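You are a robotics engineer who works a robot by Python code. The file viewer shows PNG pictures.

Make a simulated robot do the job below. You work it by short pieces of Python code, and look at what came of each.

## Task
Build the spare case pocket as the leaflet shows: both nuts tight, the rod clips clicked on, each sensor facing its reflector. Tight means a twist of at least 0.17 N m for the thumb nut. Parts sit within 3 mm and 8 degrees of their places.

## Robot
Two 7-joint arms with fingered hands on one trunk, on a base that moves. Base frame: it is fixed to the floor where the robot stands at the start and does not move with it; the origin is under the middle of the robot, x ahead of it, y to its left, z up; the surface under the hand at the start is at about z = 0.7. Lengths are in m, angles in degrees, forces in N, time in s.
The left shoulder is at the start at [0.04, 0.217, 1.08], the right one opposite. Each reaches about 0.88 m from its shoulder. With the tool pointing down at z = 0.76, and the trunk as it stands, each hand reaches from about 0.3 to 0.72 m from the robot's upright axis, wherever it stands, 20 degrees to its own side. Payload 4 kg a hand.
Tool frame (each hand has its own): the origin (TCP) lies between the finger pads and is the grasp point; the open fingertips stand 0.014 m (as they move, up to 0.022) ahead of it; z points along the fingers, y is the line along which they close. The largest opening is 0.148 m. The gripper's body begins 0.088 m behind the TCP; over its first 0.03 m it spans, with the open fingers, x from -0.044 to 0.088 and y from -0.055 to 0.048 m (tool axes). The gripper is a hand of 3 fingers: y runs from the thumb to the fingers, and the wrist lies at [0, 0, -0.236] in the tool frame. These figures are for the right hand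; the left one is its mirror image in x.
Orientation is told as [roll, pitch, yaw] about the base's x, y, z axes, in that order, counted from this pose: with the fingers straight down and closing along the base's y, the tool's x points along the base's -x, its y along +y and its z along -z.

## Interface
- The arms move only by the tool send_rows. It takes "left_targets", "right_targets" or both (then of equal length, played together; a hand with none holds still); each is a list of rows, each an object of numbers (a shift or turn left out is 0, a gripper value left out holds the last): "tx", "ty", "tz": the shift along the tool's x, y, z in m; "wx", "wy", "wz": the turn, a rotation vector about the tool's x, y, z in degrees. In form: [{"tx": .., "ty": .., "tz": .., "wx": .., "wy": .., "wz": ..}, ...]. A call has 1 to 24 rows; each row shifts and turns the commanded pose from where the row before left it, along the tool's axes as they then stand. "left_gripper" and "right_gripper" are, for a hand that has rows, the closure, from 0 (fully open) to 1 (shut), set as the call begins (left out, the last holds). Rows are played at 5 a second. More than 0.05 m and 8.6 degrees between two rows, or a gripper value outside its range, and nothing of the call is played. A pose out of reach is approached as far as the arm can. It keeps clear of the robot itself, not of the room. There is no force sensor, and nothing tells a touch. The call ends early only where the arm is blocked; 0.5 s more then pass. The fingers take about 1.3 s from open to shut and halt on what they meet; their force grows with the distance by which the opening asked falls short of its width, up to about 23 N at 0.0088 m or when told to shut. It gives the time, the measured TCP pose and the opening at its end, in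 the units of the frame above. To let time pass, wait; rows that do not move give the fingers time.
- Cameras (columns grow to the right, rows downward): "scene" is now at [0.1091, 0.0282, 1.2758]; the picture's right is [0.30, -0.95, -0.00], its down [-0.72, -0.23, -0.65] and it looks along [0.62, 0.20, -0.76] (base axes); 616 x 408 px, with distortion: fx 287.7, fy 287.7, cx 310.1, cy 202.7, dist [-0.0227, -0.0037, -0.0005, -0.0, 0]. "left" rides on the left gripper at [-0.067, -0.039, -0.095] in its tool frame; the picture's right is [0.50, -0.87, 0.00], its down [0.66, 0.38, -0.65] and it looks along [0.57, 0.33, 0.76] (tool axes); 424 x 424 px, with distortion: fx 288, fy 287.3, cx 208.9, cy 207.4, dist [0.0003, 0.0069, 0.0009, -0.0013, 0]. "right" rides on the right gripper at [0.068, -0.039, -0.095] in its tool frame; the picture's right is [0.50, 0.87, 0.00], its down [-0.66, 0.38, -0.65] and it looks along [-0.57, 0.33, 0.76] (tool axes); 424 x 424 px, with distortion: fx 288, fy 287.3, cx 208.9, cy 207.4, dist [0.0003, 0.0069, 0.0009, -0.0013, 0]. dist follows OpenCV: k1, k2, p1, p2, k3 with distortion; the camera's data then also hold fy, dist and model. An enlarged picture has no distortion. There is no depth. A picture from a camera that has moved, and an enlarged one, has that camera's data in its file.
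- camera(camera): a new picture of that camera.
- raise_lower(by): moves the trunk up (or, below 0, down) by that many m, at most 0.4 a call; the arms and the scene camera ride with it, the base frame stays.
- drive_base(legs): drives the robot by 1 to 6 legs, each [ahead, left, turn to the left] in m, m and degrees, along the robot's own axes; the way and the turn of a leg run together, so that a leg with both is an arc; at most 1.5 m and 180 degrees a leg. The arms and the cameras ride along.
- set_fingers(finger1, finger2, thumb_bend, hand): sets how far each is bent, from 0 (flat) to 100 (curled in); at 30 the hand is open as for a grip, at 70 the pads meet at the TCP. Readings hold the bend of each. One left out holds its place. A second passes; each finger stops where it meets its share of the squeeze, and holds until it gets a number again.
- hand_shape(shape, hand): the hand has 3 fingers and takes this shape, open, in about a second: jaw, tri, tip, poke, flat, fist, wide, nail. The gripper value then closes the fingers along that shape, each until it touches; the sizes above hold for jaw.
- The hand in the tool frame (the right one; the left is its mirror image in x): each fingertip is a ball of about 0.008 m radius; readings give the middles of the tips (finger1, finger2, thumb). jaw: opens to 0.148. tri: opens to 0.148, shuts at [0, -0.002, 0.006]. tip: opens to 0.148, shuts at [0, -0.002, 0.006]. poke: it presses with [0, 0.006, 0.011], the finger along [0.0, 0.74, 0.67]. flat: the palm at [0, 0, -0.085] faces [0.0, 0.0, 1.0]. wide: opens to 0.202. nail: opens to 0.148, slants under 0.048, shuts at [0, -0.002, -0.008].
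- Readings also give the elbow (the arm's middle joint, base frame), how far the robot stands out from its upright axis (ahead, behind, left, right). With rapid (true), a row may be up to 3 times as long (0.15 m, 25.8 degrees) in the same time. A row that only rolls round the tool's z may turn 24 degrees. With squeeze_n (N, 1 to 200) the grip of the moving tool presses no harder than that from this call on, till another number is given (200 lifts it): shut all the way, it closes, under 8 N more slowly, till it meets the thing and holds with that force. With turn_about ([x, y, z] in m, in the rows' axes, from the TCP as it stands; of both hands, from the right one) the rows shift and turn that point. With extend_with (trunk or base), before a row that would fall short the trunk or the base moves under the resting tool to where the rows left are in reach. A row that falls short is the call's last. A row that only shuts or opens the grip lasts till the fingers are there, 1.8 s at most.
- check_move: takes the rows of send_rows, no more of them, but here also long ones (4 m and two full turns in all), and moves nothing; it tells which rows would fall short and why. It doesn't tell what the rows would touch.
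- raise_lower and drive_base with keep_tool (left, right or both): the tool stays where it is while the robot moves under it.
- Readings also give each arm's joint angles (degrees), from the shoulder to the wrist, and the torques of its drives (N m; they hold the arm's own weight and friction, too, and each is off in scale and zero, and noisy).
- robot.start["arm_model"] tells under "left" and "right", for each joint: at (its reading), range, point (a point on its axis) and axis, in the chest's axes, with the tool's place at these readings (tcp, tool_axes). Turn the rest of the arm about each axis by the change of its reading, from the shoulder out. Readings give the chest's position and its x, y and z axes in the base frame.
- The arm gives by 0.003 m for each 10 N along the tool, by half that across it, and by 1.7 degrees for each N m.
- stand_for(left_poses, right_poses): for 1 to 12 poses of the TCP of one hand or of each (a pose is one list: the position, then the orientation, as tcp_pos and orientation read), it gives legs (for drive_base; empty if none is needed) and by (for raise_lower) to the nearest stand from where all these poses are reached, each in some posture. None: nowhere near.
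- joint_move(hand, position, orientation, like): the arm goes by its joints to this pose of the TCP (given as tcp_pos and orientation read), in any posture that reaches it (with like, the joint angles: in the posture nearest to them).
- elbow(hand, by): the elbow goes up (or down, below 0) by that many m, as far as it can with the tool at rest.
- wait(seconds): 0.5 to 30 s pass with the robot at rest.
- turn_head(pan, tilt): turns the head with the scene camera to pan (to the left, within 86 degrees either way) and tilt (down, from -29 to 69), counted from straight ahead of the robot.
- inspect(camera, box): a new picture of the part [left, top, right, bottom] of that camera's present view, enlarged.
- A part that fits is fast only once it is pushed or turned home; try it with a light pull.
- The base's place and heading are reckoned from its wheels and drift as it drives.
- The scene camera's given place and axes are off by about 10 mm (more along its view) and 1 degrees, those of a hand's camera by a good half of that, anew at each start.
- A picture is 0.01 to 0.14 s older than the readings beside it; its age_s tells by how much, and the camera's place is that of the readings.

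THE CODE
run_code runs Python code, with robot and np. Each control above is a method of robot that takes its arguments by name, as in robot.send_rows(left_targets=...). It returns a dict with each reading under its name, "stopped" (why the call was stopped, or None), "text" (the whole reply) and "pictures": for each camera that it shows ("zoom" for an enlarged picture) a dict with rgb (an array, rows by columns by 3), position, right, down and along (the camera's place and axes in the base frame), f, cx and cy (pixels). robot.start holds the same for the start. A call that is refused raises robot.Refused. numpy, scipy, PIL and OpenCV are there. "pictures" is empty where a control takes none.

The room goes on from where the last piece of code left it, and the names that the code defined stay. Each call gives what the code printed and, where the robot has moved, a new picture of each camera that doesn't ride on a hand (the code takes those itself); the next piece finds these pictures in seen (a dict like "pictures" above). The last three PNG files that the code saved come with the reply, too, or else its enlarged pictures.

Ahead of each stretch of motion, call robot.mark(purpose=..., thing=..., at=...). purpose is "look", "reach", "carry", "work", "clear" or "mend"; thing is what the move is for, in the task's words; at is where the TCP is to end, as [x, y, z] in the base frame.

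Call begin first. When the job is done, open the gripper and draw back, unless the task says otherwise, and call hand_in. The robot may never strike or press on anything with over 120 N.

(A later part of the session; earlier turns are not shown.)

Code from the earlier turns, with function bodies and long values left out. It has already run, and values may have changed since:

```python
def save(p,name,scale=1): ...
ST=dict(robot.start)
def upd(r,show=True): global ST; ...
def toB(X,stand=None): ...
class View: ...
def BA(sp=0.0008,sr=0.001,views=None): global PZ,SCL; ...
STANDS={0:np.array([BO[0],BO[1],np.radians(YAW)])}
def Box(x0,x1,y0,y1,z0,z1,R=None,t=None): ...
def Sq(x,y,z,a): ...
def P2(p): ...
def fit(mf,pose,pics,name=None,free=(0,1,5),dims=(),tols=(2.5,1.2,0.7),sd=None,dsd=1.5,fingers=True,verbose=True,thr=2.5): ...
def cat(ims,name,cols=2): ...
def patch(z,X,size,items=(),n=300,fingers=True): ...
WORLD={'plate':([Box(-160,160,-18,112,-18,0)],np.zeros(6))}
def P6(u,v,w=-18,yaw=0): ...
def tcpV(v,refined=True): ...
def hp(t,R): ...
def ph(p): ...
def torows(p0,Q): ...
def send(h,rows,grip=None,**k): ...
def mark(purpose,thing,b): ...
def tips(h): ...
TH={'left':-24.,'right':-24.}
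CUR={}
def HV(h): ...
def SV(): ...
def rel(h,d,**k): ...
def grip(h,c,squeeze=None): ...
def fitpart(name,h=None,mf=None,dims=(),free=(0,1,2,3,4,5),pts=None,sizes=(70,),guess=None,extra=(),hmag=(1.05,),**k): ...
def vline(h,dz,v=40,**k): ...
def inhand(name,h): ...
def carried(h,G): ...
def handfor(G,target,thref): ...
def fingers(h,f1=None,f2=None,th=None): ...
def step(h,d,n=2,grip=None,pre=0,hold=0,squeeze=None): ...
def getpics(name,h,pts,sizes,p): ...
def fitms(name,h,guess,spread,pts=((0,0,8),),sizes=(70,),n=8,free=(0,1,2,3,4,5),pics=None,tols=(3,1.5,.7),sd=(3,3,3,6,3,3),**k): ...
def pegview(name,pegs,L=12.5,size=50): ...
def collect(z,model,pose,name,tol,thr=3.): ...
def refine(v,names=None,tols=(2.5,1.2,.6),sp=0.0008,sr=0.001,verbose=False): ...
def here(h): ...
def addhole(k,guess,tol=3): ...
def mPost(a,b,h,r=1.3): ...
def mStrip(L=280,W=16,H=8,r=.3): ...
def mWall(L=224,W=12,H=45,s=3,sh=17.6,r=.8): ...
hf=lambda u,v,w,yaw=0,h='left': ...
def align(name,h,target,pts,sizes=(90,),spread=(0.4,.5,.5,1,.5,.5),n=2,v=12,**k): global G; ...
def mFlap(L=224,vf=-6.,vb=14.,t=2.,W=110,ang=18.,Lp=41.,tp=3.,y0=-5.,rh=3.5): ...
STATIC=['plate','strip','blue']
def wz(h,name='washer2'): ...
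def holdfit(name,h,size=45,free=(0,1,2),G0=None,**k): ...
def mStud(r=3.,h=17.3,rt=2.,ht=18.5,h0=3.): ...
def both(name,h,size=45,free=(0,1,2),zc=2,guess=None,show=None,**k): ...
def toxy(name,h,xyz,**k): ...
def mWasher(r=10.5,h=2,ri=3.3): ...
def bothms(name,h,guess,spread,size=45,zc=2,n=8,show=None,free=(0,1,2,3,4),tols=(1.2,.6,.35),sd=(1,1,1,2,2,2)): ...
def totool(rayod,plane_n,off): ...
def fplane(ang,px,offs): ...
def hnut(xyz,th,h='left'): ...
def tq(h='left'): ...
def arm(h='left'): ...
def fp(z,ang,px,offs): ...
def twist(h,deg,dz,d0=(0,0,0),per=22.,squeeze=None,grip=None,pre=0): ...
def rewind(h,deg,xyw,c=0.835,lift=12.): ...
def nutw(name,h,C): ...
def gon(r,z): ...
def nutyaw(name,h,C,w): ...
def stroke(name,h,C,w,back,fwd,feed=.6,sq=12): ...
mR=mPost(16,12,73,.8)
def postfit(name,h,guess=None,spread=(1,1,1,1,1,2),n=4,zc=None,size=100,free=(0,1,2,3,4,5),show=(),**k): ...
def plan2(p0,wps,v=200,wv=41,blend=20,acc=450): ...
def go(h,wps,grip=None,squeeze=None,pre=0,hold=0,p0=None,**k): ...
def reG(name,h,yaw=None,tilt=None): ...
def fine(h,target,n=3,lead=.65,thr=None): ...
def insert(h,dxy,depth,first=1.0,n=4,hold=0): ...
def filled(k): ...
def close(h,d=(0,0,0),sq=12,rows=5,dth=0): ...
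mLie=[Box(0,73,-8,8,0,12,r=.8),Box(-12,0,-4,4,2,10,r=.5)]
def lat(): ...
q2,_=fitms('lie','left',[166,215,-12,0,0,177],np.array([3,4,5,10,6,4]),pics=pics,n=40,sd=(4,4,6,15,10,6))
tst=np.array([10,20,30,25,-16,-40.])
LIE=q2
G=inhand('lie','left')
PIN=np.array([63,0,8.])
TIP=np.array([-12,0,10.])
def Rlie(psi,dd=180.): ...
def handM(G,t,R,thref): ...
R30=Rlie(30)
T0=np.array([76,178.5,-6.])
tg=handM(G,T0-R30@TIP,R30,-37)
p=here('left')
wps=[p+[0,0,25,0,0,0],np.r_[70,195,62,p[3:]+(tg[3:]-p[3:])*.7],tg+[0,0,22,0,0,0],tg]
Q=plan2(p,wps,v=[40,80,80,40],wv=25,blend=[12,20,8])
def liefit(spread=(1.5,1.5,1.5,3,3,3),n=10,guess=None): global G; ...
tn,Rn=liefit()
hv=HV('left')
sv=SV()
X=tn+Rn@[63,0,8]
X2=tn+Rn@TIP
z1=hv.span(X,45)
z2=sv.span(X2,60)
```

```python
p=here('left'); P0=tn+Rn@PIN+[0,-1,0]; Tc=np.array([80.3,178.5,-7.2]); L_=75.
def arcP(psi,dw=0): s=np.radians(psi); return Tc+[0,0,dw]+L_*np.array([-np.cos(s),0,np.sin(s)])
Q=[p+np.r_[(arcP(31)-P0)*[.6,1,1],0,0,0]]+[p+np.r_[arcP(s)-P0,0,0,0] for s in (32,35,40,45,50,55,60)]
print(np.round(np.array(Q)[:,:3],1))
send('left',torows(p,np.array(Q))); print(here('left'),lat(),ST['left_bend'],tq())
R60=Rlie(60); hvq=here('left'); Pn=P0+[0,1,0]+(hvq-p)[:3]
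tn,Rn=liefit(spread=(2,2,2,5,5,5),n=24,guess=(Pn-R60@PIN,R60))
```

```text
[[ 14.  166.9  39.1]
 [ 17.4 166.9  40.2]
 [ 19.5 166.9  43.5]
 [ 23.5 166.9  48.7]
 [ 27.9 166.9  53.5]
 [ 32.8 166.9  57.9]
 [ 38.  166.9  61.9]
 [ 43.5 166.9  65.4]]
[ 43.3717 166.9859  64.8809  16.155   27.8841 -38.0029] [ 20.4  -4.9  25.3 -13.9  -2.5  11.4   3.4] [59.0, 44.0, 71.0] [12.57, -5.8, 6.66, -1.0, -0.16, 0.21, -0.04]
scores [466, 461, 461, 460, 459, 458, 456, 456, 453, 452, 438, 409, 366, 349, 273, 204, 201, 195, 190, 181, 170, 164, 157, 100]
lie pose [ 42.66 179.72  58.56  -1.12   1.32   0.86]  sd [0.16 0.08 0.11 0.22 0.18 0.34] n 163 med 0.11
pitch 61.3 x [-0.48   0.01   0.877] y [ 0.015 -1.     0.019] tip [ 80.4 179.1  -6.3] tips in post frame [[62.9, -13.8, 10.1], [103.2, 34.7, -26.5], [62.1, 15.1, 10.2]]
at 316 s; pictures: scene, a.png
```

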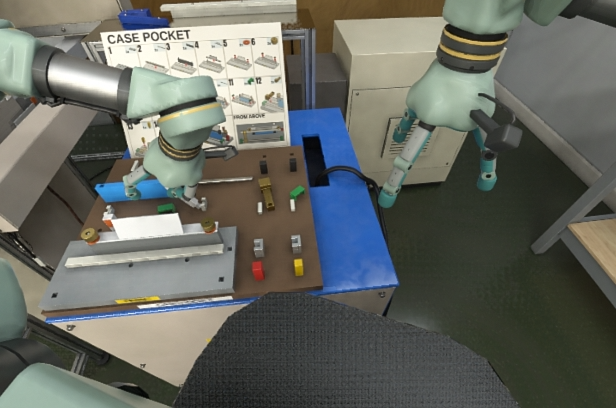

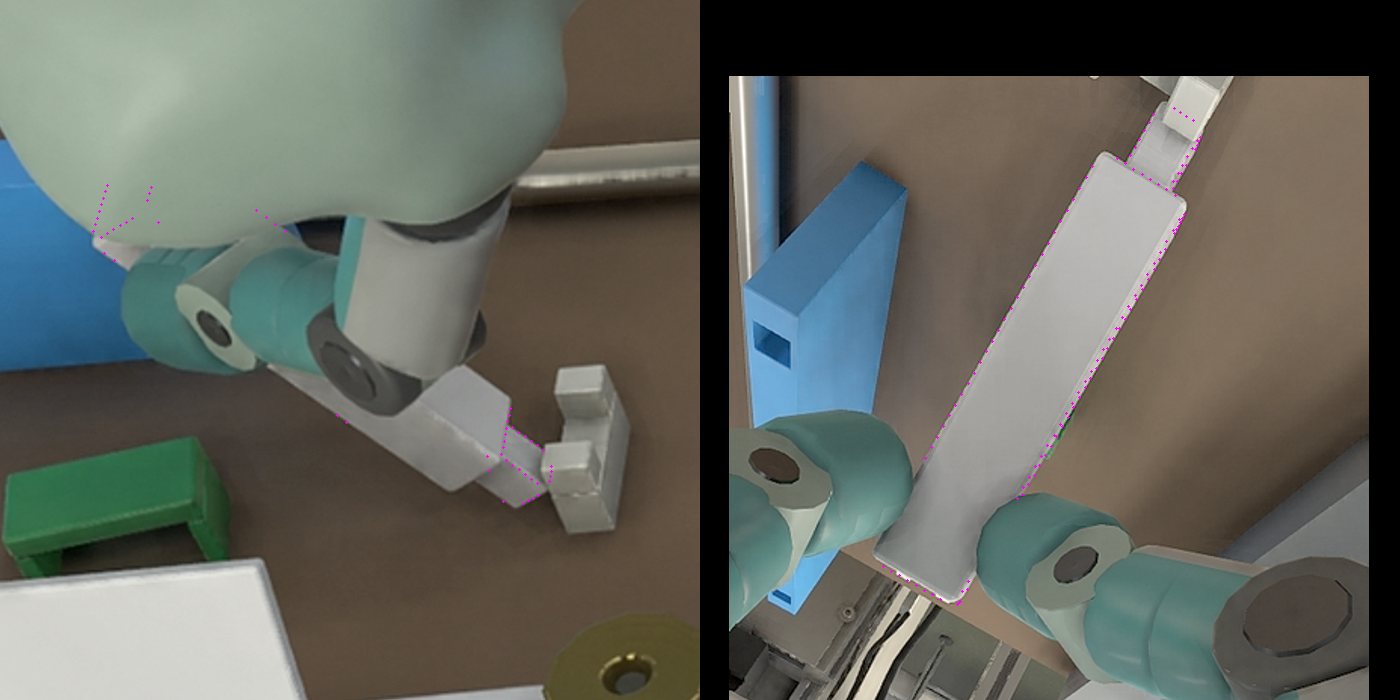

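```python
p=here('left'); P0=tn+Rn@PIN
Q=[p+np.r_[arcP(s,dw)-P0+[0,0.6,0],0,0,0] for s,dw in ((66,.5),(71,.2),(76,0),(81,-.3),(85,-.5),(88.5,-.5))]
print(np.round(np.array(Q)[:,:3],1))
send('left',torows(p,np.array(Q))); print(here('left'),lat(),ST['left_bend'],tq())
R90=Rlie(89); hvq=here('left'); Pn=P0+(hvq-p)[:3]
tn,Rn=liefit(spread=(2,2,2,4,4,4),n=20,guess=(Pn-R90@PIN,R90))
```

```text
[[ 50.5 166.4  68.1]
 [ 56.6 166.4  70.2]
 [ 62.9 166.4  71.9]
 [ 69.3 166.4  72.9]
 [ 74.5 166.4  73.3]
 [ 79.1 166.4  73.6]]
[ 78.5419 165.9088  74.2423  16.1896  27.8207 -38.0065] [ 20.4  -4.9  25.3 -14.8  -2.5  10.5   3.4] [59.0, 44.0, 72.0] [13.22, -5.13, 6.34, -1.27, -0.17, 0.11, 0.03]
scores [690, 690, 687, 686, 684, 683, 668, 668, 666, 663, 659, 617, 587, 547, 529, 519, 513, 496, 441, 436]
lie pose [ 78.2  178.59  69.1    0.05   0.81   0.92]  sd [0.09 0.05 0.06 0.05 0.08 0.34] n 220 med 0.11
pitch 89.8 x [-0.003 -0.001  1.   ] y [ 0.016 -1.    -0.001] tip [ 80.4 178.7  -5.9] tips in post frame [[63.0, -14.0, 10.7], [81.4, 34.2, -41.9], [62.4, 15.0, 10.0]]
at 317 s; pictures: scene, a.png
```

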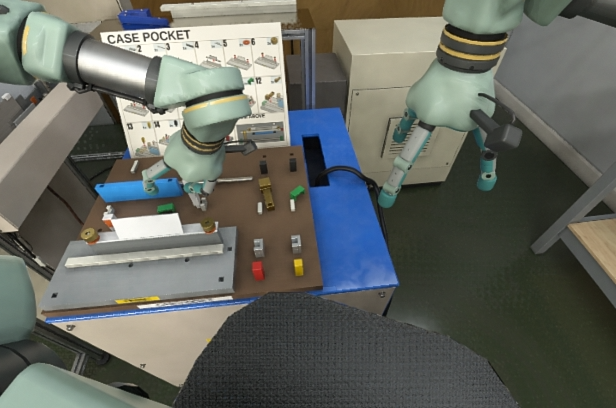

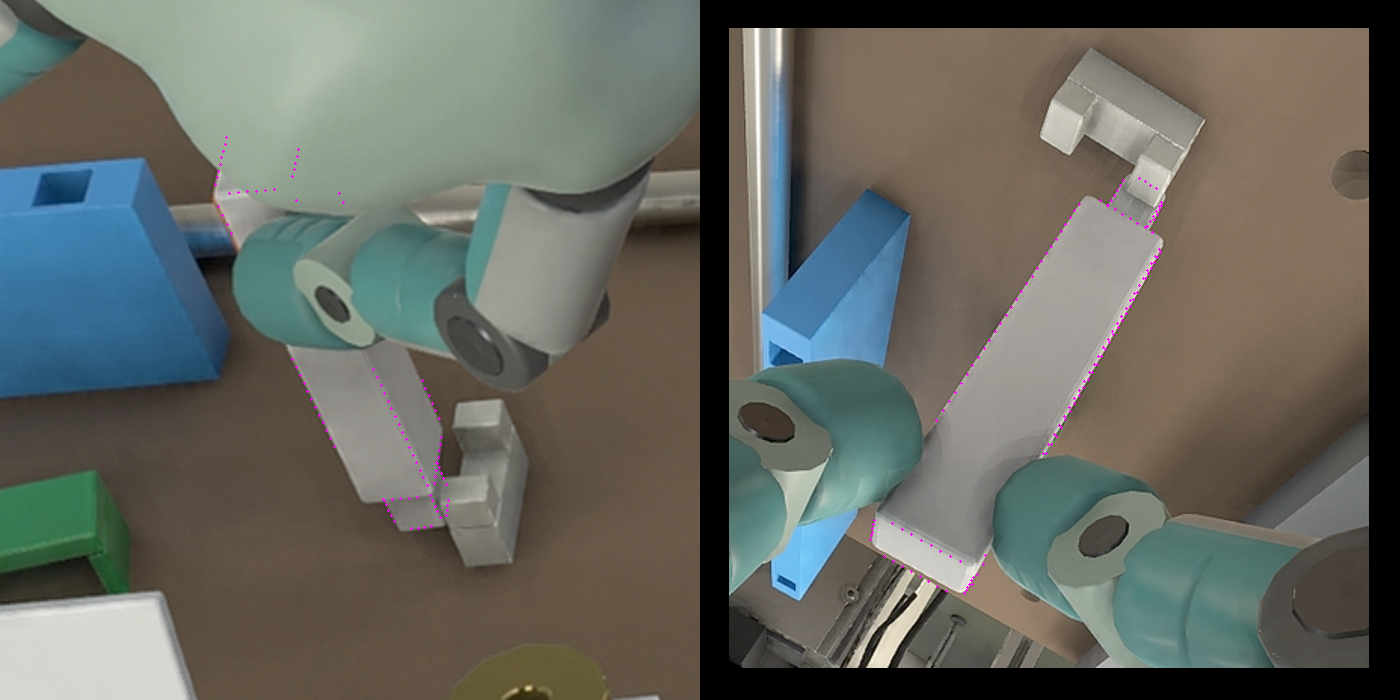

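```python
M_=np.array([[0,1,0],[0,0,1],[1,0,0.]]).T
th_,Rh_=tcpV(HV('left')); Rp=Rn@M_; tp=tn+Rn@[0,0,6]; G=(Rh_.T@(tp-th_),Rh_.T@Rp); del WORLD['lie']
WORLD['refl2']=(mR,carried('left',G)); print(WORLD['refl2'][1])
p=here('left')
def partpath(h,G,poses,thref):
    """hand poses for a list of part poses"""
    out=[]
    for q_ in poses: out.append(handM(G,*P2(np.array(q_,float)),thref)); thref=out[-1][5]
    return np.array(out)
def gopart(h,G,wps,v=100,wv=38,blend=15,grip=None,squeeze=None,hold=0,show=False):
    """move so that the held part runs through these poses (u,v,w,tilt,tilt,yaw)"""
    p=here(h); q0=np.array(carried(h,G)); W=[np.array(w,float) for w in wps]; q0[5]+=360*np.round((W[0][5]-q0[5])/360)
    Qp=plan2(q0,W,v=v,wv=wv,blend=blend); Q=partpath(h,G,Qp,p[5])
    if show: print(np.round(Q,1))
    rows=torows(p,Q)+[{}]*hold; st=max(1,int(np.ceil(len(Q)/24))); sub=Q[np.r_[np.arange(st-1,len(Q)-1,st),len(Q)-1]][-24:]
    r=robot.check_move(**{h+'_targets':torows(p,sub)})
    if not r['text'].startswith('every row'): print('CHECK',r['text'][:900]); raise RuntimeError('not in reach')
    if show=='only': return Q
    send(h,rows,grip,**({'squeeze_n':squeeze} if squeeze else {})); TH[h]=Q[-1][5]; q=here(h)
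    print(h,len(rows),'rows, at',np.round(q,2),'err',np.round(q-Q[-1],2),'width %.1f'%(ST[h+'_width']*1e3),'t',ST['time'],'j',ST[h+'_joint angles'],'elbow',np.round(toB(np.array(ST[h+'_elbow']))),'tq',ST[h+'_joint torques'],ST['stopped']); return q
q0=WORLD['refl2'][1]
wps=[[q0[0]-4,q0[1],30,0,0,q0[5]+4],[99,150,32,0,0,-6],[97,104,28,0,0,0],[97,102,16,0,0,0]]
Q=gopart('left',G,wps,v=[40,100,70,35],blend=[10,15,6],show='only')
```

```text
[ 76.41   178.6355   6.0965   0.0671  -0.187  -89.0826]
[[ 77.7 166.   81.3  15.6  28.2 -36.8]
 [ 76.8 166.1  89.2  14.9  28.6 -35.5]
 [ 79.  164.5  96.   11.5  30.2 -28.9]
 [ 82.7 162.6  98.1   7.4  31.5 -21.3]
 [ 86.6 160.7  98.7   3.2  32.2 -13.7]
 [ 90.5 159.   98.9  -1.1  32.3  -6.1]
 [ 94.2 157.5  99.1  -5.4  31.9   1.5]
 [ 97.8 156.1  99.2  -9.5  30.9   9.1]
 [101.1 154.9  99.4 -13.5  29.3  16.7]
 [104.3 153.3  99.6 -17.3  27.3  24.3]
 [107.1 151.   99.7 -20.7  24.8  31.8]
 [109.6 147.3  99.6 -23.8  21.8  39.4]
 [111.2 138.6  99.1 -26.3  18.7  46.5]
 [110.6 125.1  97.9 -27.   17.8  48.5]
 [110.  111.6  96.6 -27.5  16.9  50.3]
 [109.7 105.2  90.5 -27.7  16.6  51. ]
 [109.7 104.2  84.2 -27.7  16.6  51. ]]
at 317 s; pictures: scene
```

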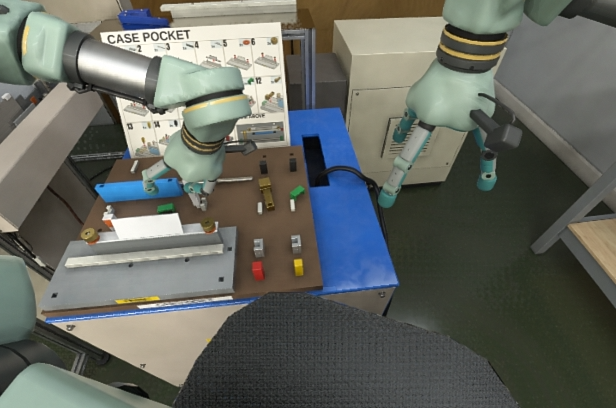

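```python
mark('carry','second reflector post',(109.7,104.2,68))
gopart('left',G,wps,v=[40,100,70,35],blend=[10,15,6]); print(lat())
mRp=mR+[Box(-4,4,-4,4,-12,0,r=.5)]; WORLD['refl2']=(mRp,carried('left',G))
q=postfit('refl2','left',size=115,spread=(1.5,1.5,1,2,2,2),n=10); print(carried('left',G)); G=inhand('refl2','left')
hv=HV('left'); print(list(hv.obs)); X=np.array([97,102,6]); cat([patch(hv.span(X,40),X,40,[('refl2',*WORLD['refl2'])],700)],'b.png',1)
```

```text
left 17 rows, at [110.67 104.78  84.15 -27.56  16.45  50.92] err [ 0.99  0.62 -0.    0.18 -0.13 -0.11] width 13.3 t 321.0 j [102.8, 53.0, -104.1, 103.2, -114.0, 138.1, -15.7] elbow [-82. 100. 310.] tq [14.75, -2.0, 7.37, -0.5, 0.31, 0.34, 0.03] None
[ 20.4  -4.9  25.3 -14.8  -2.5  10.5   3.4]
scores [457, 454, 444, 439, 393, 390, 388, 377, 348, 267]
refl2 pose [ 97.87 102.21  15.47   1.28   0.08  -0.94]  sd [0.06 0.11 0.05 0.1  0.06 0.37] n 153 med 0.14
[ 98.1968 102.8198  15.9528   0.1489  -0.1796  -0.0864]
['sR']
at 321 s; pictures: scene, a.png, b.png
```

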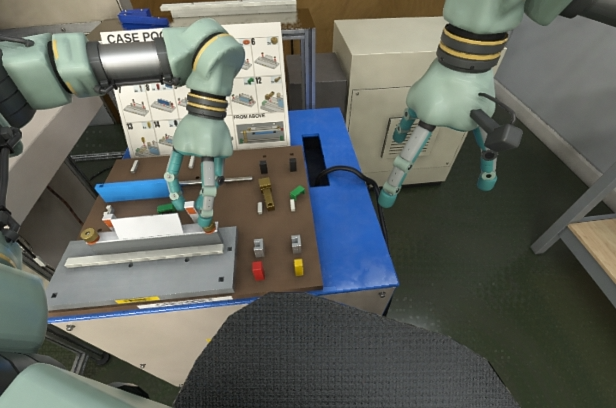

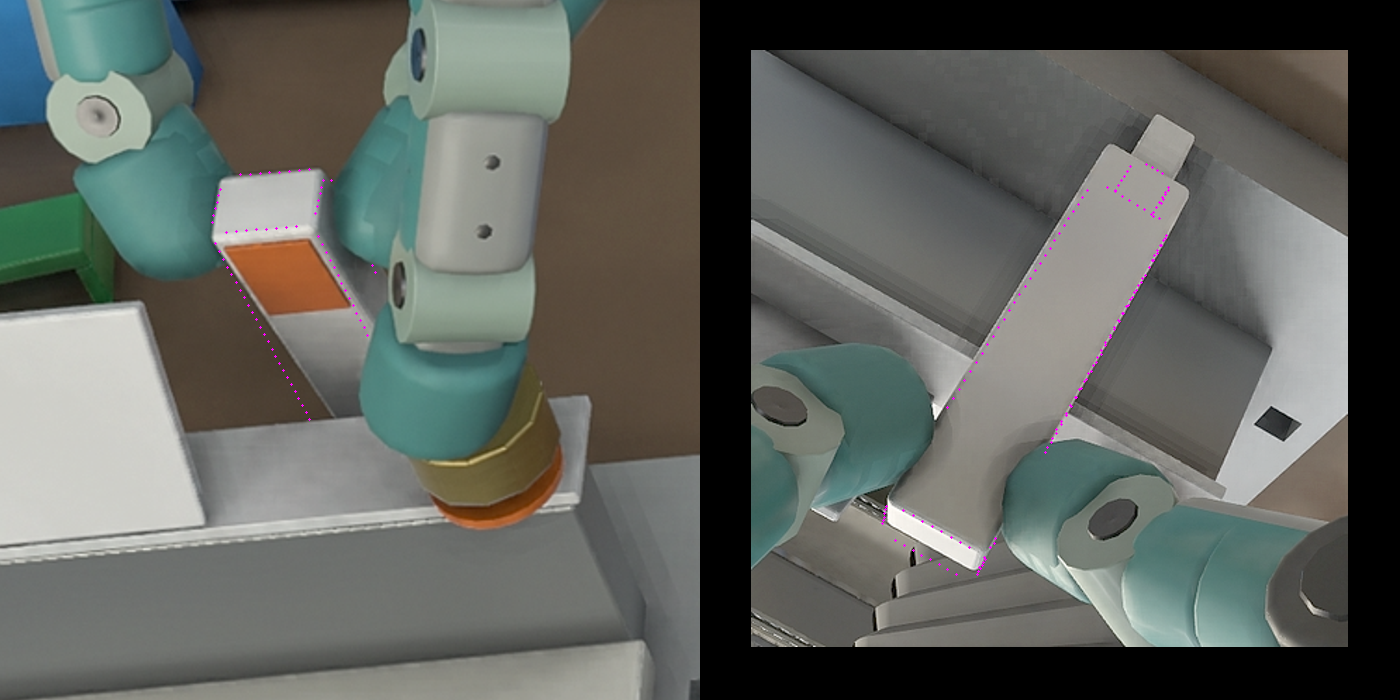

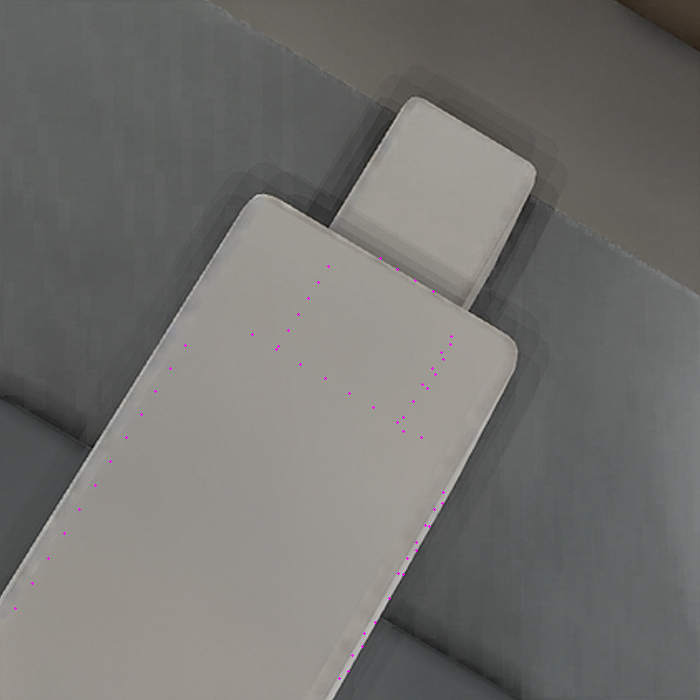

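```python
q=postfit('refl2','left',guess=[98,115,17,11.5,0,0],size=115,spread=(1.5,2.5,1.5,2,2,2),n=24); G=inhand('refl2','left')
hv=HV('left'); X=np.array([97,112,8]); cat([patch(hv.span(X,45),X,45,[('refl2',*WORLD['refl2'])],700)],'b.png',1)
th_,Rh_=tcpV(hv); tp,Rp=P2(q); print(np.round((tips('left')@Rh_.T+th_-tp)@Rp,1)); print(handM(G,*P2(np.array([97,102,16,0,0,0.])),50))
```

```text
scores [721, 720, 718, 711, 699, 695, 687, 660, 642, 624, 612, 604, 593, 585, 568, 567, 560, 557, 544, 480, 436, 406, 403, 231]
refl2 pose [ 97.92 111.04  15.45   8.19  -0.07  -0.22]  sd [0.03 0.08 0.06 0.09 0.04 0.29] n 211 med 0.07
[[-13.9   5.4  63.4]
 [ 34.4 -44.   89. ]
 [ 15.2   4.6  62.9]]
[109.8188 105.6359  84.8808 -35.5808  16.8323  49.9277]
at 321 s; pictures: a.png, b.png
```

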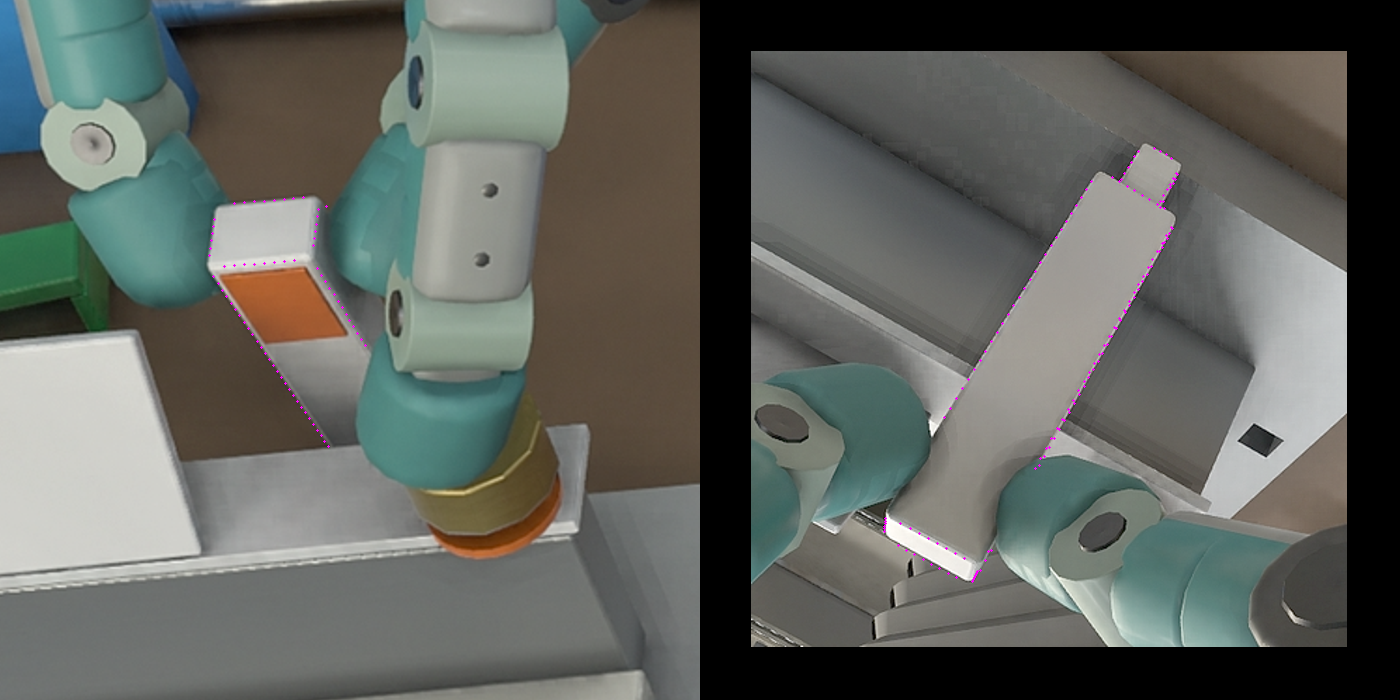

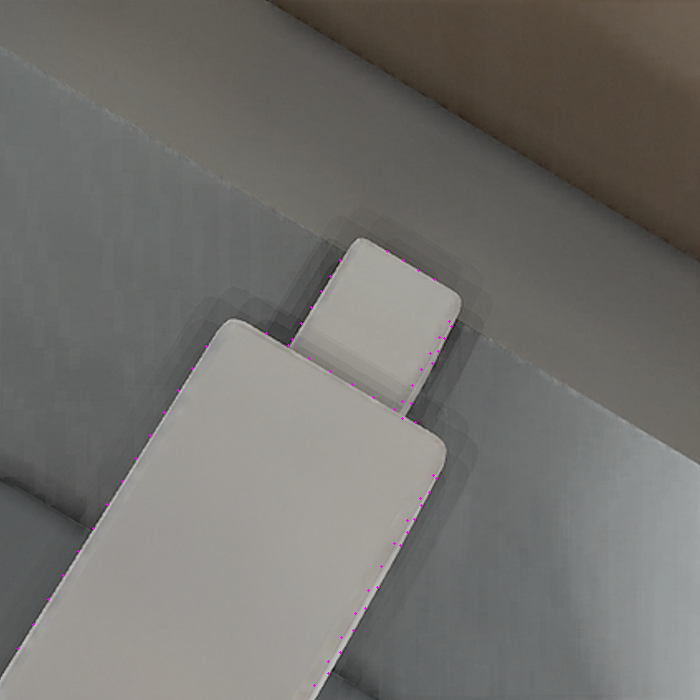

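```python
gopart('left',G,[[97,102,15.5,0,0,0],[97,102,14.5,0,0,0]],v=[18,10],wv=12,blend=1); print(lat())
q=postfit('refl2','left',guess=carried('left',G),size=115,spread=(1,1,.7,1,1,1),n=10); print(carried('left',G)); G=inhand('refl2','left')
hv=HV('left'); print(list(hv.obs)); X=np.array([97,102,4]); cat([patch(hv.span(X,36),X,36,[('refl2',*WORLD['refl2']),('h',[Sq(97,102,0,8.6)],np.zeros(6))],700)],'b.png',1)
```

```text
left 4 rows, at [108.98 106.31  82.87 -35.48  16.89  49.92] err [-0.84  0.67 -0.51  0.1   0.06 -0.  ] width 13.3 t 322.4 j [102.6, 51.0, -108.2, 96.3, -111.3, 141.5, -24.6] elbow [-70. 104. 310.] tq [16.05, -2.87, 6.67, -0.94, 0.25, 0.6, -0.02] None
[ 20.4  -4.9  25.3 -14.8  -2.5  10.5   3.4]
scores [674, 674, 673, 673, 673, 673, 672, 672, 672, 573]
refl2 pose [ 96.11 103.27  13.88   0.57   0.08  -0.3 ]  sd [0.03 0.09 0.05 0.1  0.05 0.31] n 206 med 0.11
[ 96.0921 102.7968  13.9961   0.0952   0.0535  -0.0348]
['sR']
at 322 s; pictures: scene, a.png, b.png
```

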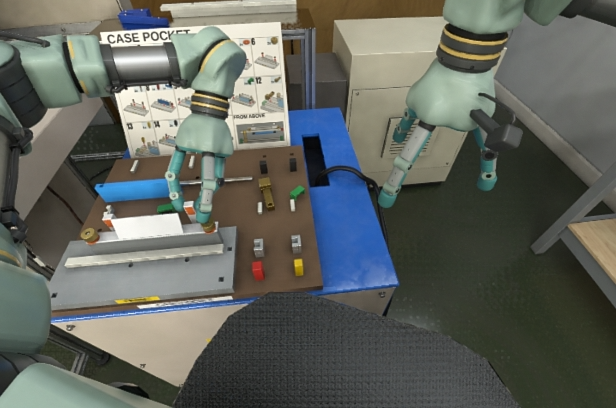

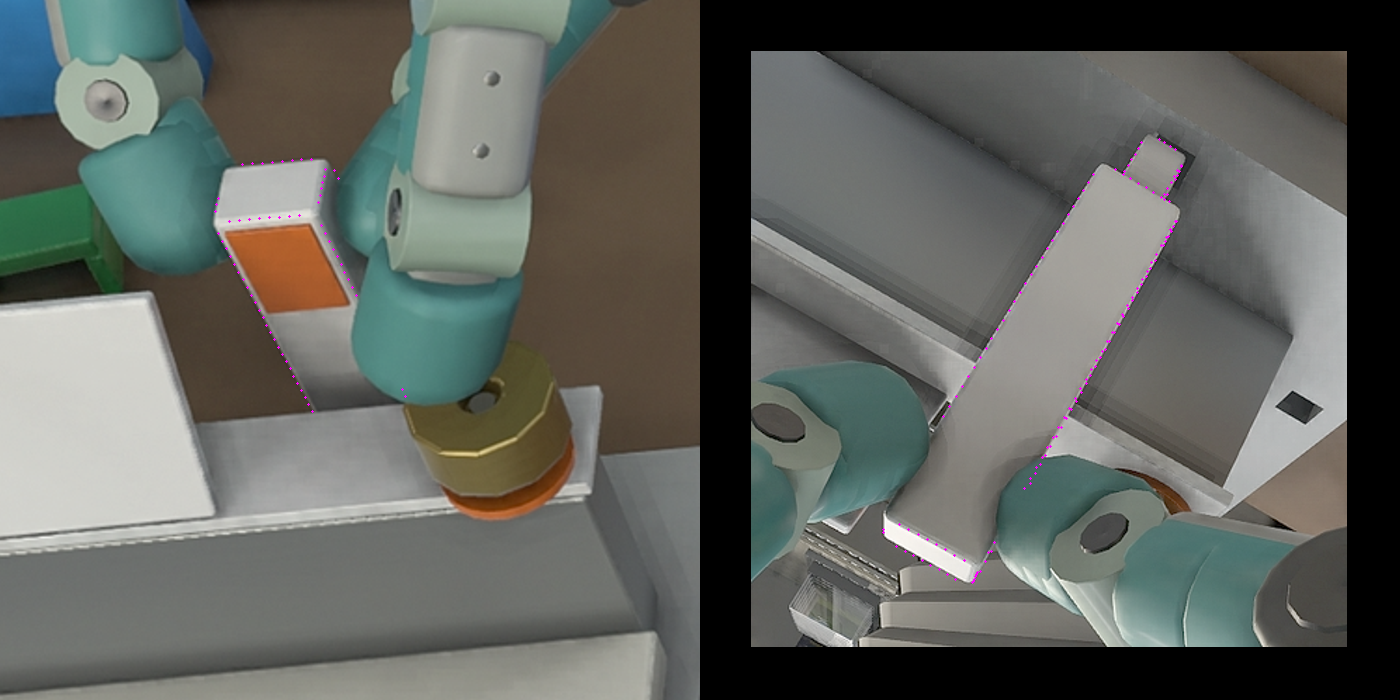

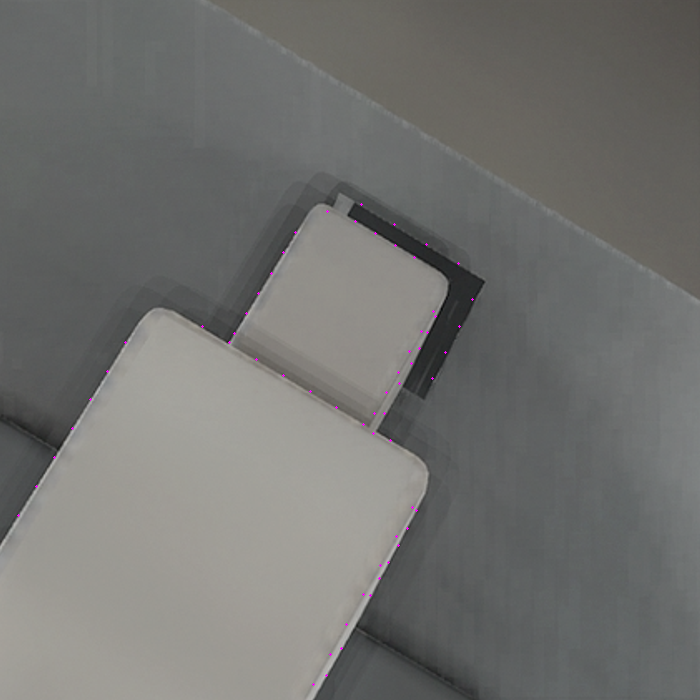

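```python
step('left',(1.0,-1.45,-.9),n=2)
q=postfit('refl2','left',guess=carried('left',G),size=115,spread=(.5,.5,.5,.5,.5,.5),n=4); print(carried('left',G)); G=inhand('refl2','left')
hv=HV('left'); X=np.array([97,102,4]); cat([patch(hv.span(X,36),X,36,[('refl2',*WORLD['refl2']),('h',[Sq(97,102,0,8.6)],np.zeros(6))],700)],'b.png',1)
tp,Rp=P2(q); print('peg tip',tp+Rp@[0,0,-12])
```

```text
left step [ 1.   -1.45 -0.9   0.    0.    0.  ] at [109.66 104.75  82.92 -35.53  16.85  49.89] moved [ 0.68 -1.56  0.05 -0.05 -0.05 -0.04] width 13.3 t 323.1
scores [686, 686, 685, 685]
refl2 pose [ 96.86 101.62  13.89   0.54   0.03  -0.17]  sd [0.03 0.09 0.05 0.11 0.04 0.32] n 209 med 0.10
[ 96.8692 101.6374  13.9176   0.5097   0.0162  -0.3077]
peg tip [ 96.8524 101.7301   1.8897]
at 323 s; pictures: scene, a.png, b.png
```

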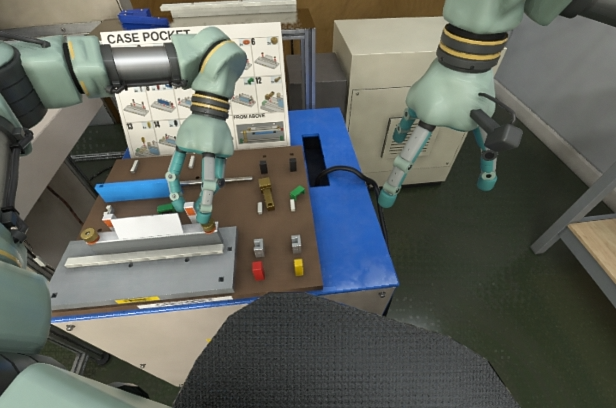

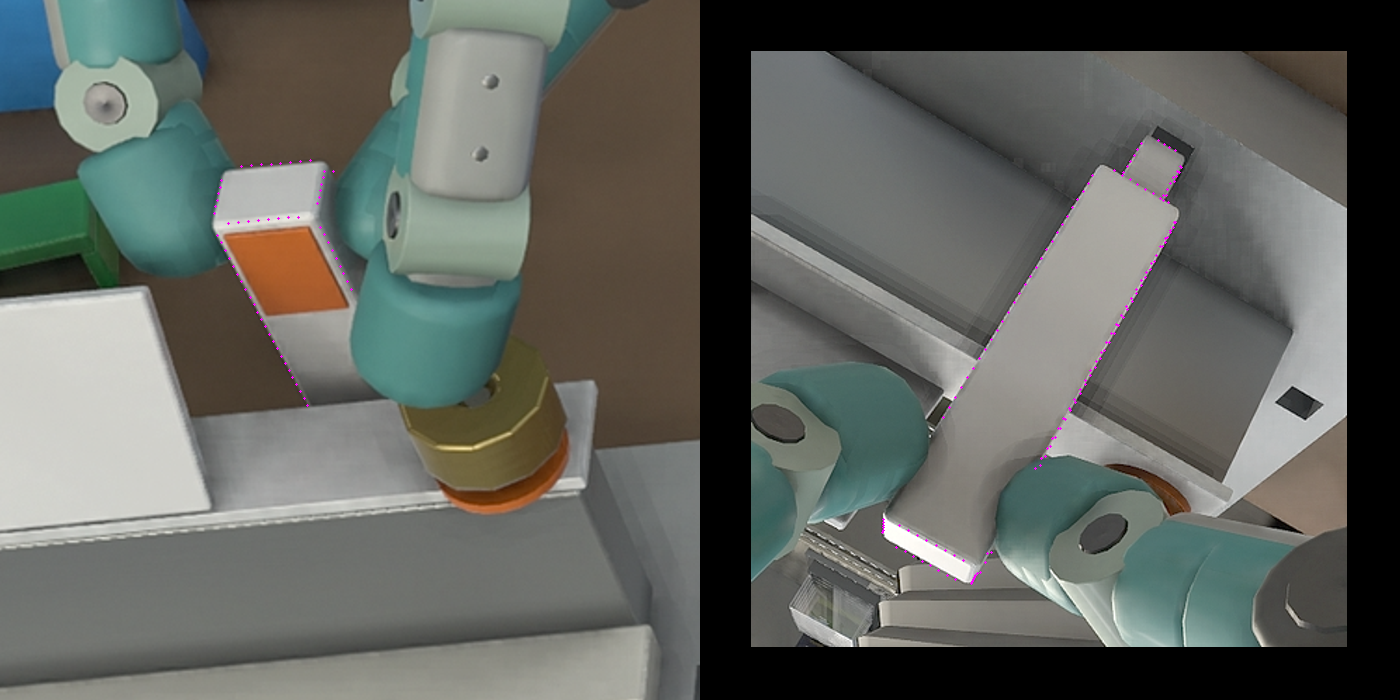

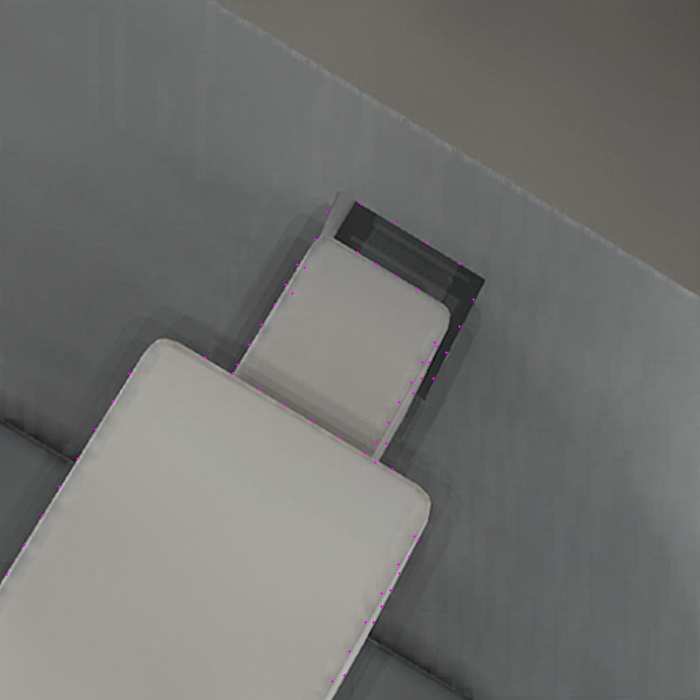

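```python
mark('work','second reflector post',(109.7,105,69))
insert('left',(.2,.25),6.5,n=2)
q=postfit('refl2','left',guess=carried('left',G),size=115,spread=(.5,1,1,1,.5,.5),n=6); print(carried('left',G))
hv=HV('left'); X=np.array([97,102,4]); cat([patch(hv.span(X,36),X,36,[('refl2',*WORLD['refl2']),('h',[Sq(97,102,0,8.6)],np.zeros(6))],700)],'b.png',1)
tp,Rp=P2(q); print('peg tip',tp+Rp@[0,0,-12])
```

```text
insert moved [ 0.83  0.35 -6.79  0.05 -0.04  0.05] of (0.2, 0.25) 6.5 tips [[-23.0, 10.3, 10.5], [48.5, 27.5, 5.9], [0.3, -5.5, 3.4]] chest [0.1811, -0.187, 0.998] tq [15.74, -1.66, 7.21, -0.33, 0.39, 0.59, -0.04] None
scores [597, 597, 596, 596, 596, 572]
refl2 pose [ 97.32 101.96   7.02   0.52   0.36  -0.29]  sd [0.04 0.12 0.06 0.13 0.06 0.32] n 193 med 0.16
[ 97.705  102.0391   7.0918   0.5986   0.0193  -0.1231]
peg tip [ 97.2437 102.0705  -4.9841]
at 325 s; pictures: scene, a.png, b.png
```

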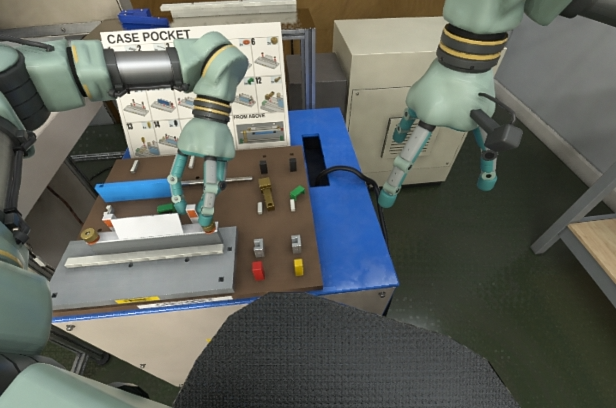

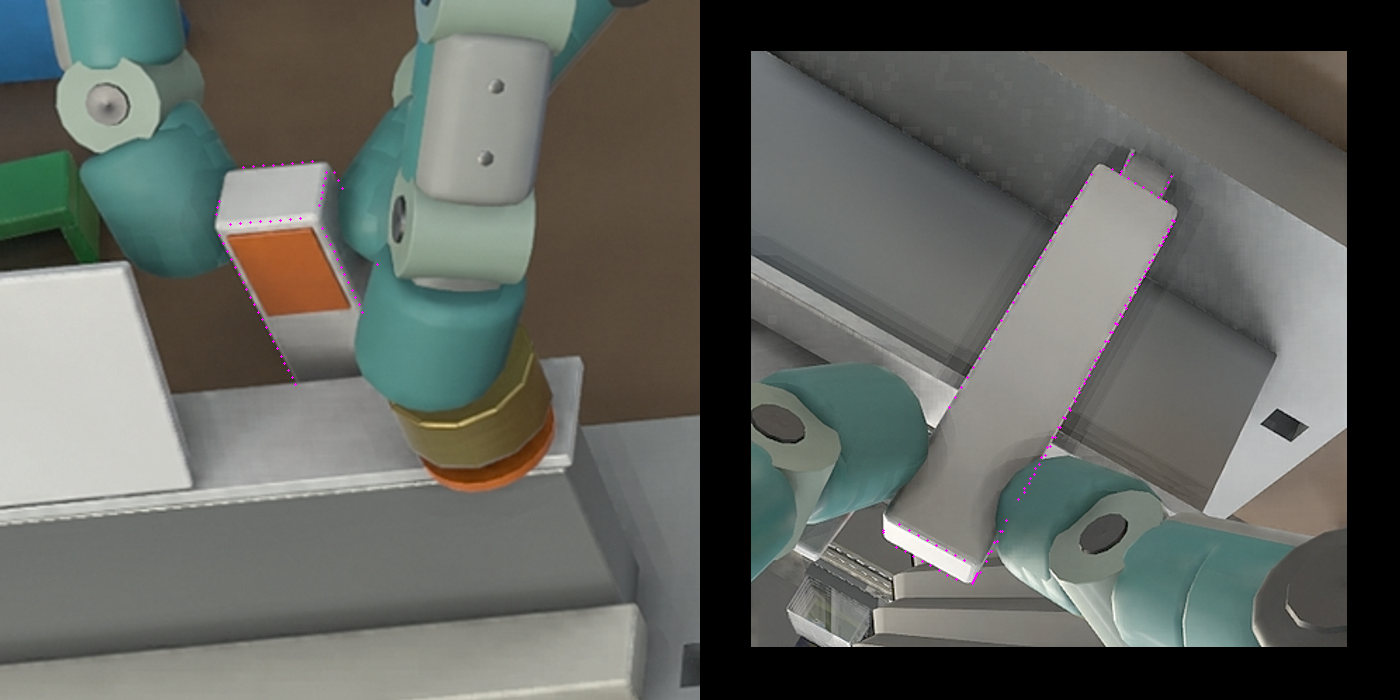

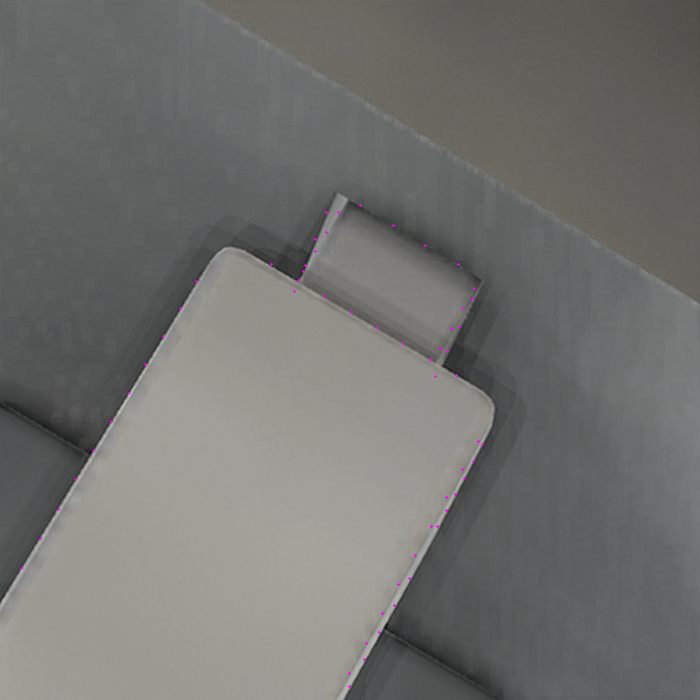

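```python
step('left',(-.2,0,-7.4),n=3)
q=postfit('refl2','left',guess=[97,102,0,0,0,0],size=115,spread=(.5,.5,1,.5,.5,.5),n=4); print(carried('left',G))
assert q[2]<1.0
mark('clear','second reflector post',(100,140,125))
p=here('left')
go('left',[p+[2,4,30,0,0,0],(70,170,125,0,0,30)],grip=0.55,pre=3,v=[60,120],blend=14)
filled('sBR'); WORLD['refl2']=(mR,P6(97,102,0))
sv=SV(); ims=[]
for k in ('refl1','refl2'):
    X=WORLD[k][1][:3]+[0,0,45]; pics=[sv.span(X,100),HV('left').span(X-[0,0,10],100)]; q,_=fit(*WORLD[k],pics,k,free=(0,1,2,3,4),tols=(2,1,.5)); ims+=[patch(z,X,100,[(k,WORLD[k][0],q)],500) for z in pics]
cat(ims,'a.png')
```

```text
left step [-0.2  0.  -7.4  0.   0.   0. ] at [110.39 105.68  68.76 -35.64  16.9   49.91] moved [-0.1   0.57 -7.37 -0.16  0.09 -0.03] width 13.3 t 325.5
scores [626, 593, 592, 587]
refl2 pose [ 97.38 103.04   0.04   1.05   0.11  -0.46]  sd [0.05 0.15 0.05 0.15 0.06 0.32] n 173 med 0.09
[ 97.5143 102.4175  -0.2541   0.4336   0.0904  -0.1483]
left 11 rows, at [ 69.12 168.11 125.    -0.02  -0.1   29.86] err [-0.88 -1.89  0.   -0.02 -0.1  -0.14] width 66.3 t 330.5 j [112.2, 70.1, -98.4, 113.9, -119.9, 121.6, -33.2] elbow [-174.   35.  318.] tq [11.31, -5.64, 7.25, -1.36, -0.01, 0.14, -0.02] None
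refl1 pose [-48.36 104.34  -0.09   2.01   1.35   0.  ]  sd [0.55 0.66 0.14 0.59 0.48] n 58 med 0.11
refl2 pose [ 97.18 101.88  -0.07  -0.34   0.17   0.  ]  sd [0.06 0.1  0.06 0.09 0.06] n 214 med 0.13
at 331 s; pictures: scene, a.png
```

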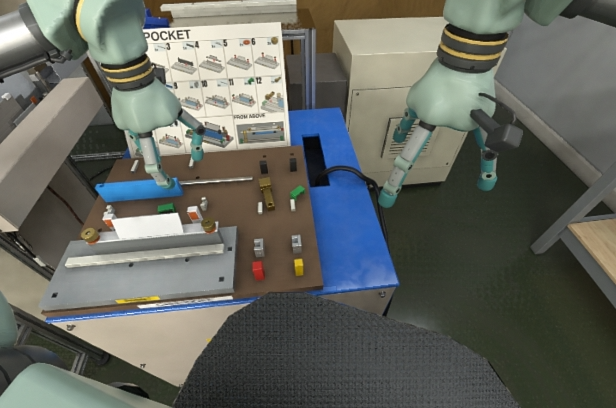

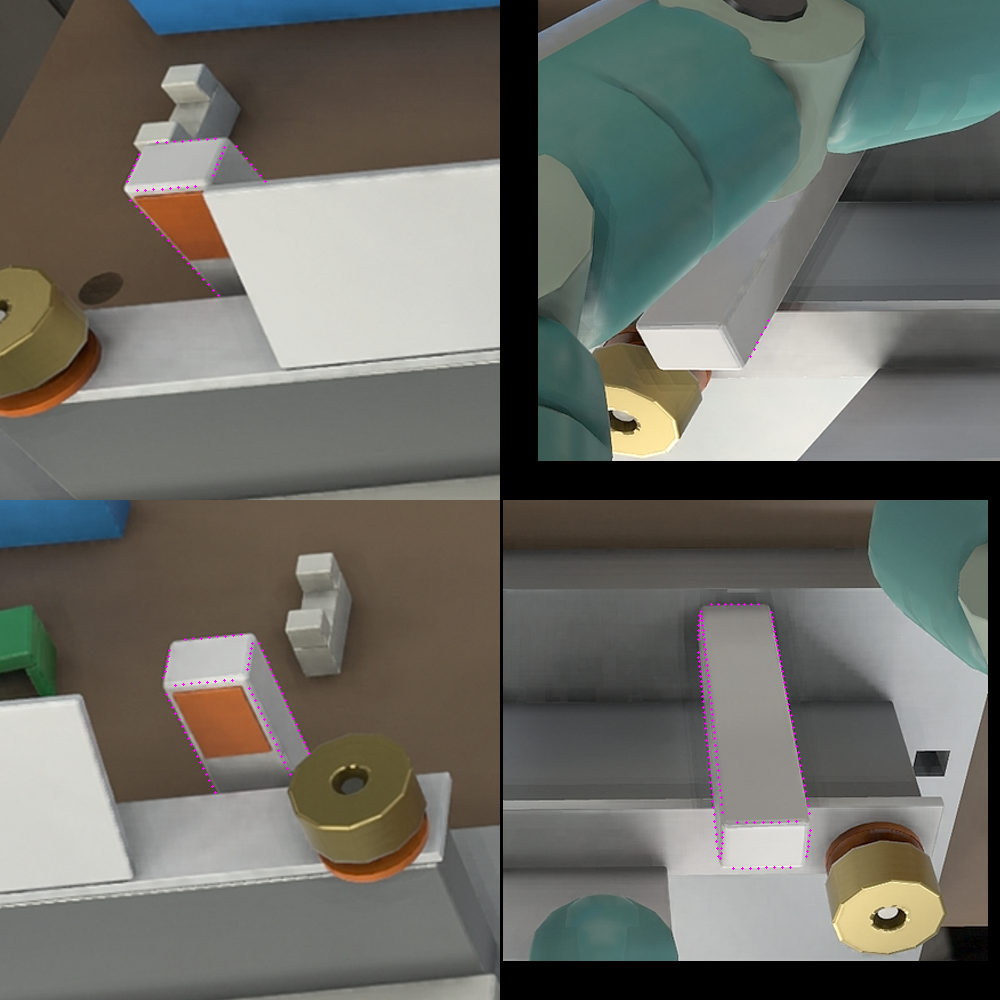

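```python
mark('reach','blue wall',(-55.6,237,26))
upd(robot.drive_base(legs=[[-0.0546,-0.0249,0]])); arm()
STAND=3; STANDS[3]=STANDS[2].copy()
for k in list(CUR): del CUR[k]
vs=View('scene'); vs.holes(tol=7,sp=.005,sr=.01,sheetname='a.png',verbose=True)
vl=View('left'); vl.holes(tol=7,sp=.005,sr=.01,sheetname='b.png',verbose=True)
BA(); print(here('left'))
```

```text
t 332.2 [0.12, -0.2124, 0.1] [0.125, -0.2129, 0.9967] [ 1.     -0.0003 -0.0048] [112.0, 70.0, -98.4, 113.8, -119.9, 121.5, -33.2] [11.56, -4.92, 7.38, -0.69, 0.0, 0.18, 0.05] elbow [-173.  -22.  318.] None
scene holes ['sFL', 'rB1', 'rB2', 'sR', 'sFR', 'rT3'] d mm [ 0.4   0.1  -0.86] deg [ 0.066 -0.028  0.127] res 0.57
left holes ['sFR', 'rT2'] d mm [-0.74  0.72 -0.09] deg [0.047 0.048 0.081] res 0.00
scene dt [ 0.95 -1.71  4.78] dr [ 0.46 -0.48  0.01] sd [0.39 0.5  0.57] [0.02 0.03 0.03]
left dt [3.08 0.78 1.16] dr [0.06 0.16 0.14] sd [0.12 0.4  0.44] [0.01 0.03 0.03]
right dt [-0.86  1.94 -3.55] dr [-0.38  0.2  -0.41] sd [0.57 0.72 0.68] [0.07 0.06 0.06]
PZ 0.7355 (0.0006) scale 1.0012 (0.0006)
stand 0 [0.396 0.187] 24.45 sd [0.56 0.58]
stand 1 [0.3972 0.1863] 24.46 sd [0.12 0.11]
stand 2 [0.3974 0.1859] 24.50 sd [0.24 0.23]
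stand 3 [0.398  0.1856] 24.40 sd [0.63 0.61]
views 180 dev rms mm [0.6  0.57 0.53] deg [0.028 0.025 0.049] res rms 0.041 max 0.543 mm
[ 69.2554 108.7342 122.5109  -0.2387  -0.1948  29.9217]
at 332 s; pictures: scene, a.png, b.png
```

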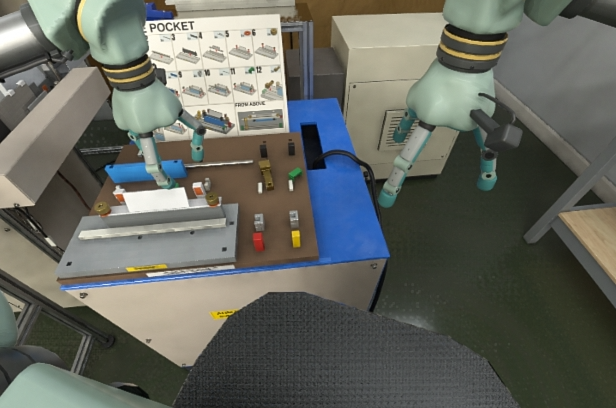

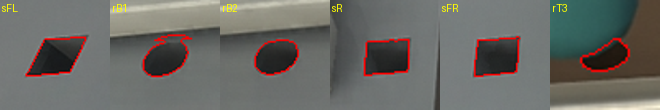

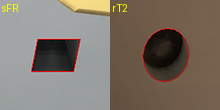

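```python
for k in ('rB1','rT3'): vs.obs.pop(k,None)
go('left',[(20,170,120,-10),(-55.6,237,62,-88),(-55.6,237,26,-90)],grip=0.70,v=[150,150,55],blend=[20,12])
sv=SV(); hv=HV('left'); X=np.array([-55.6,232,10]); pics=[sv.span(X,190),hv.span(X,110)]
q,_=fit(*WORLD['blue'],pics,'blue',free=(0,1,5)); WORLD['blue']=(WORLD['blue'][0],q)
STATIC[:]=['plate','strip','flap']
cat([patch(pics[0],X,190,[('blue',*WORLD['blue'])],700),patch(pics[1],X,110,[('blue',*WORLD['blue'])],700)],'a.png')
print(WORLD['blue'][0][0],len(WORLD['blue'][0]))
```

```text
CHECK left hand would fall short: row 15, 16 (row 15: joint 3, 7 at its end (1 is at the shoulder); short by 0.005 m and 2.0 degrees; another posture of the arm reaches the last pose; with extend_with the robot looks for a place from which the rows are in reach)
left fingertips at the last pose, as now bent (base frame): [[0.624, 0.31, 0.757], [0.594, 0.375, 0.757], [0.553, 0.317, 0.757]]
Traceback (most recent call last):
  File "code174", line 2, in <module>
    go('left',[(20,170,120,-10),(-55.6,237,62,-88),(-55.6,237,26,-90)],grip=0.70,v=[150,150,55],blend=[20,12])
    ~~^^^^^^^^^^^^^^^^^^^^^^^^^^^^^^^^^^^^^^^^^^^^^^^^^^^^^^^^^^^^^^^^^^^^^^^^^^^^^^^^^^^^^^^^^^^^^^^^^^^^^^^^
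  File "code146", line 24, in go
    if not r['text'].startswith('every row'): print('CHECK',r['text'][:900]); raise RuntimeError('not in reach')
                                                                              ^^^^^^^^^^^^^^^^^^^^^^^^^^^^^^^^^^
RuntimeError: not in reach
at 332 s; pictures: scene
```

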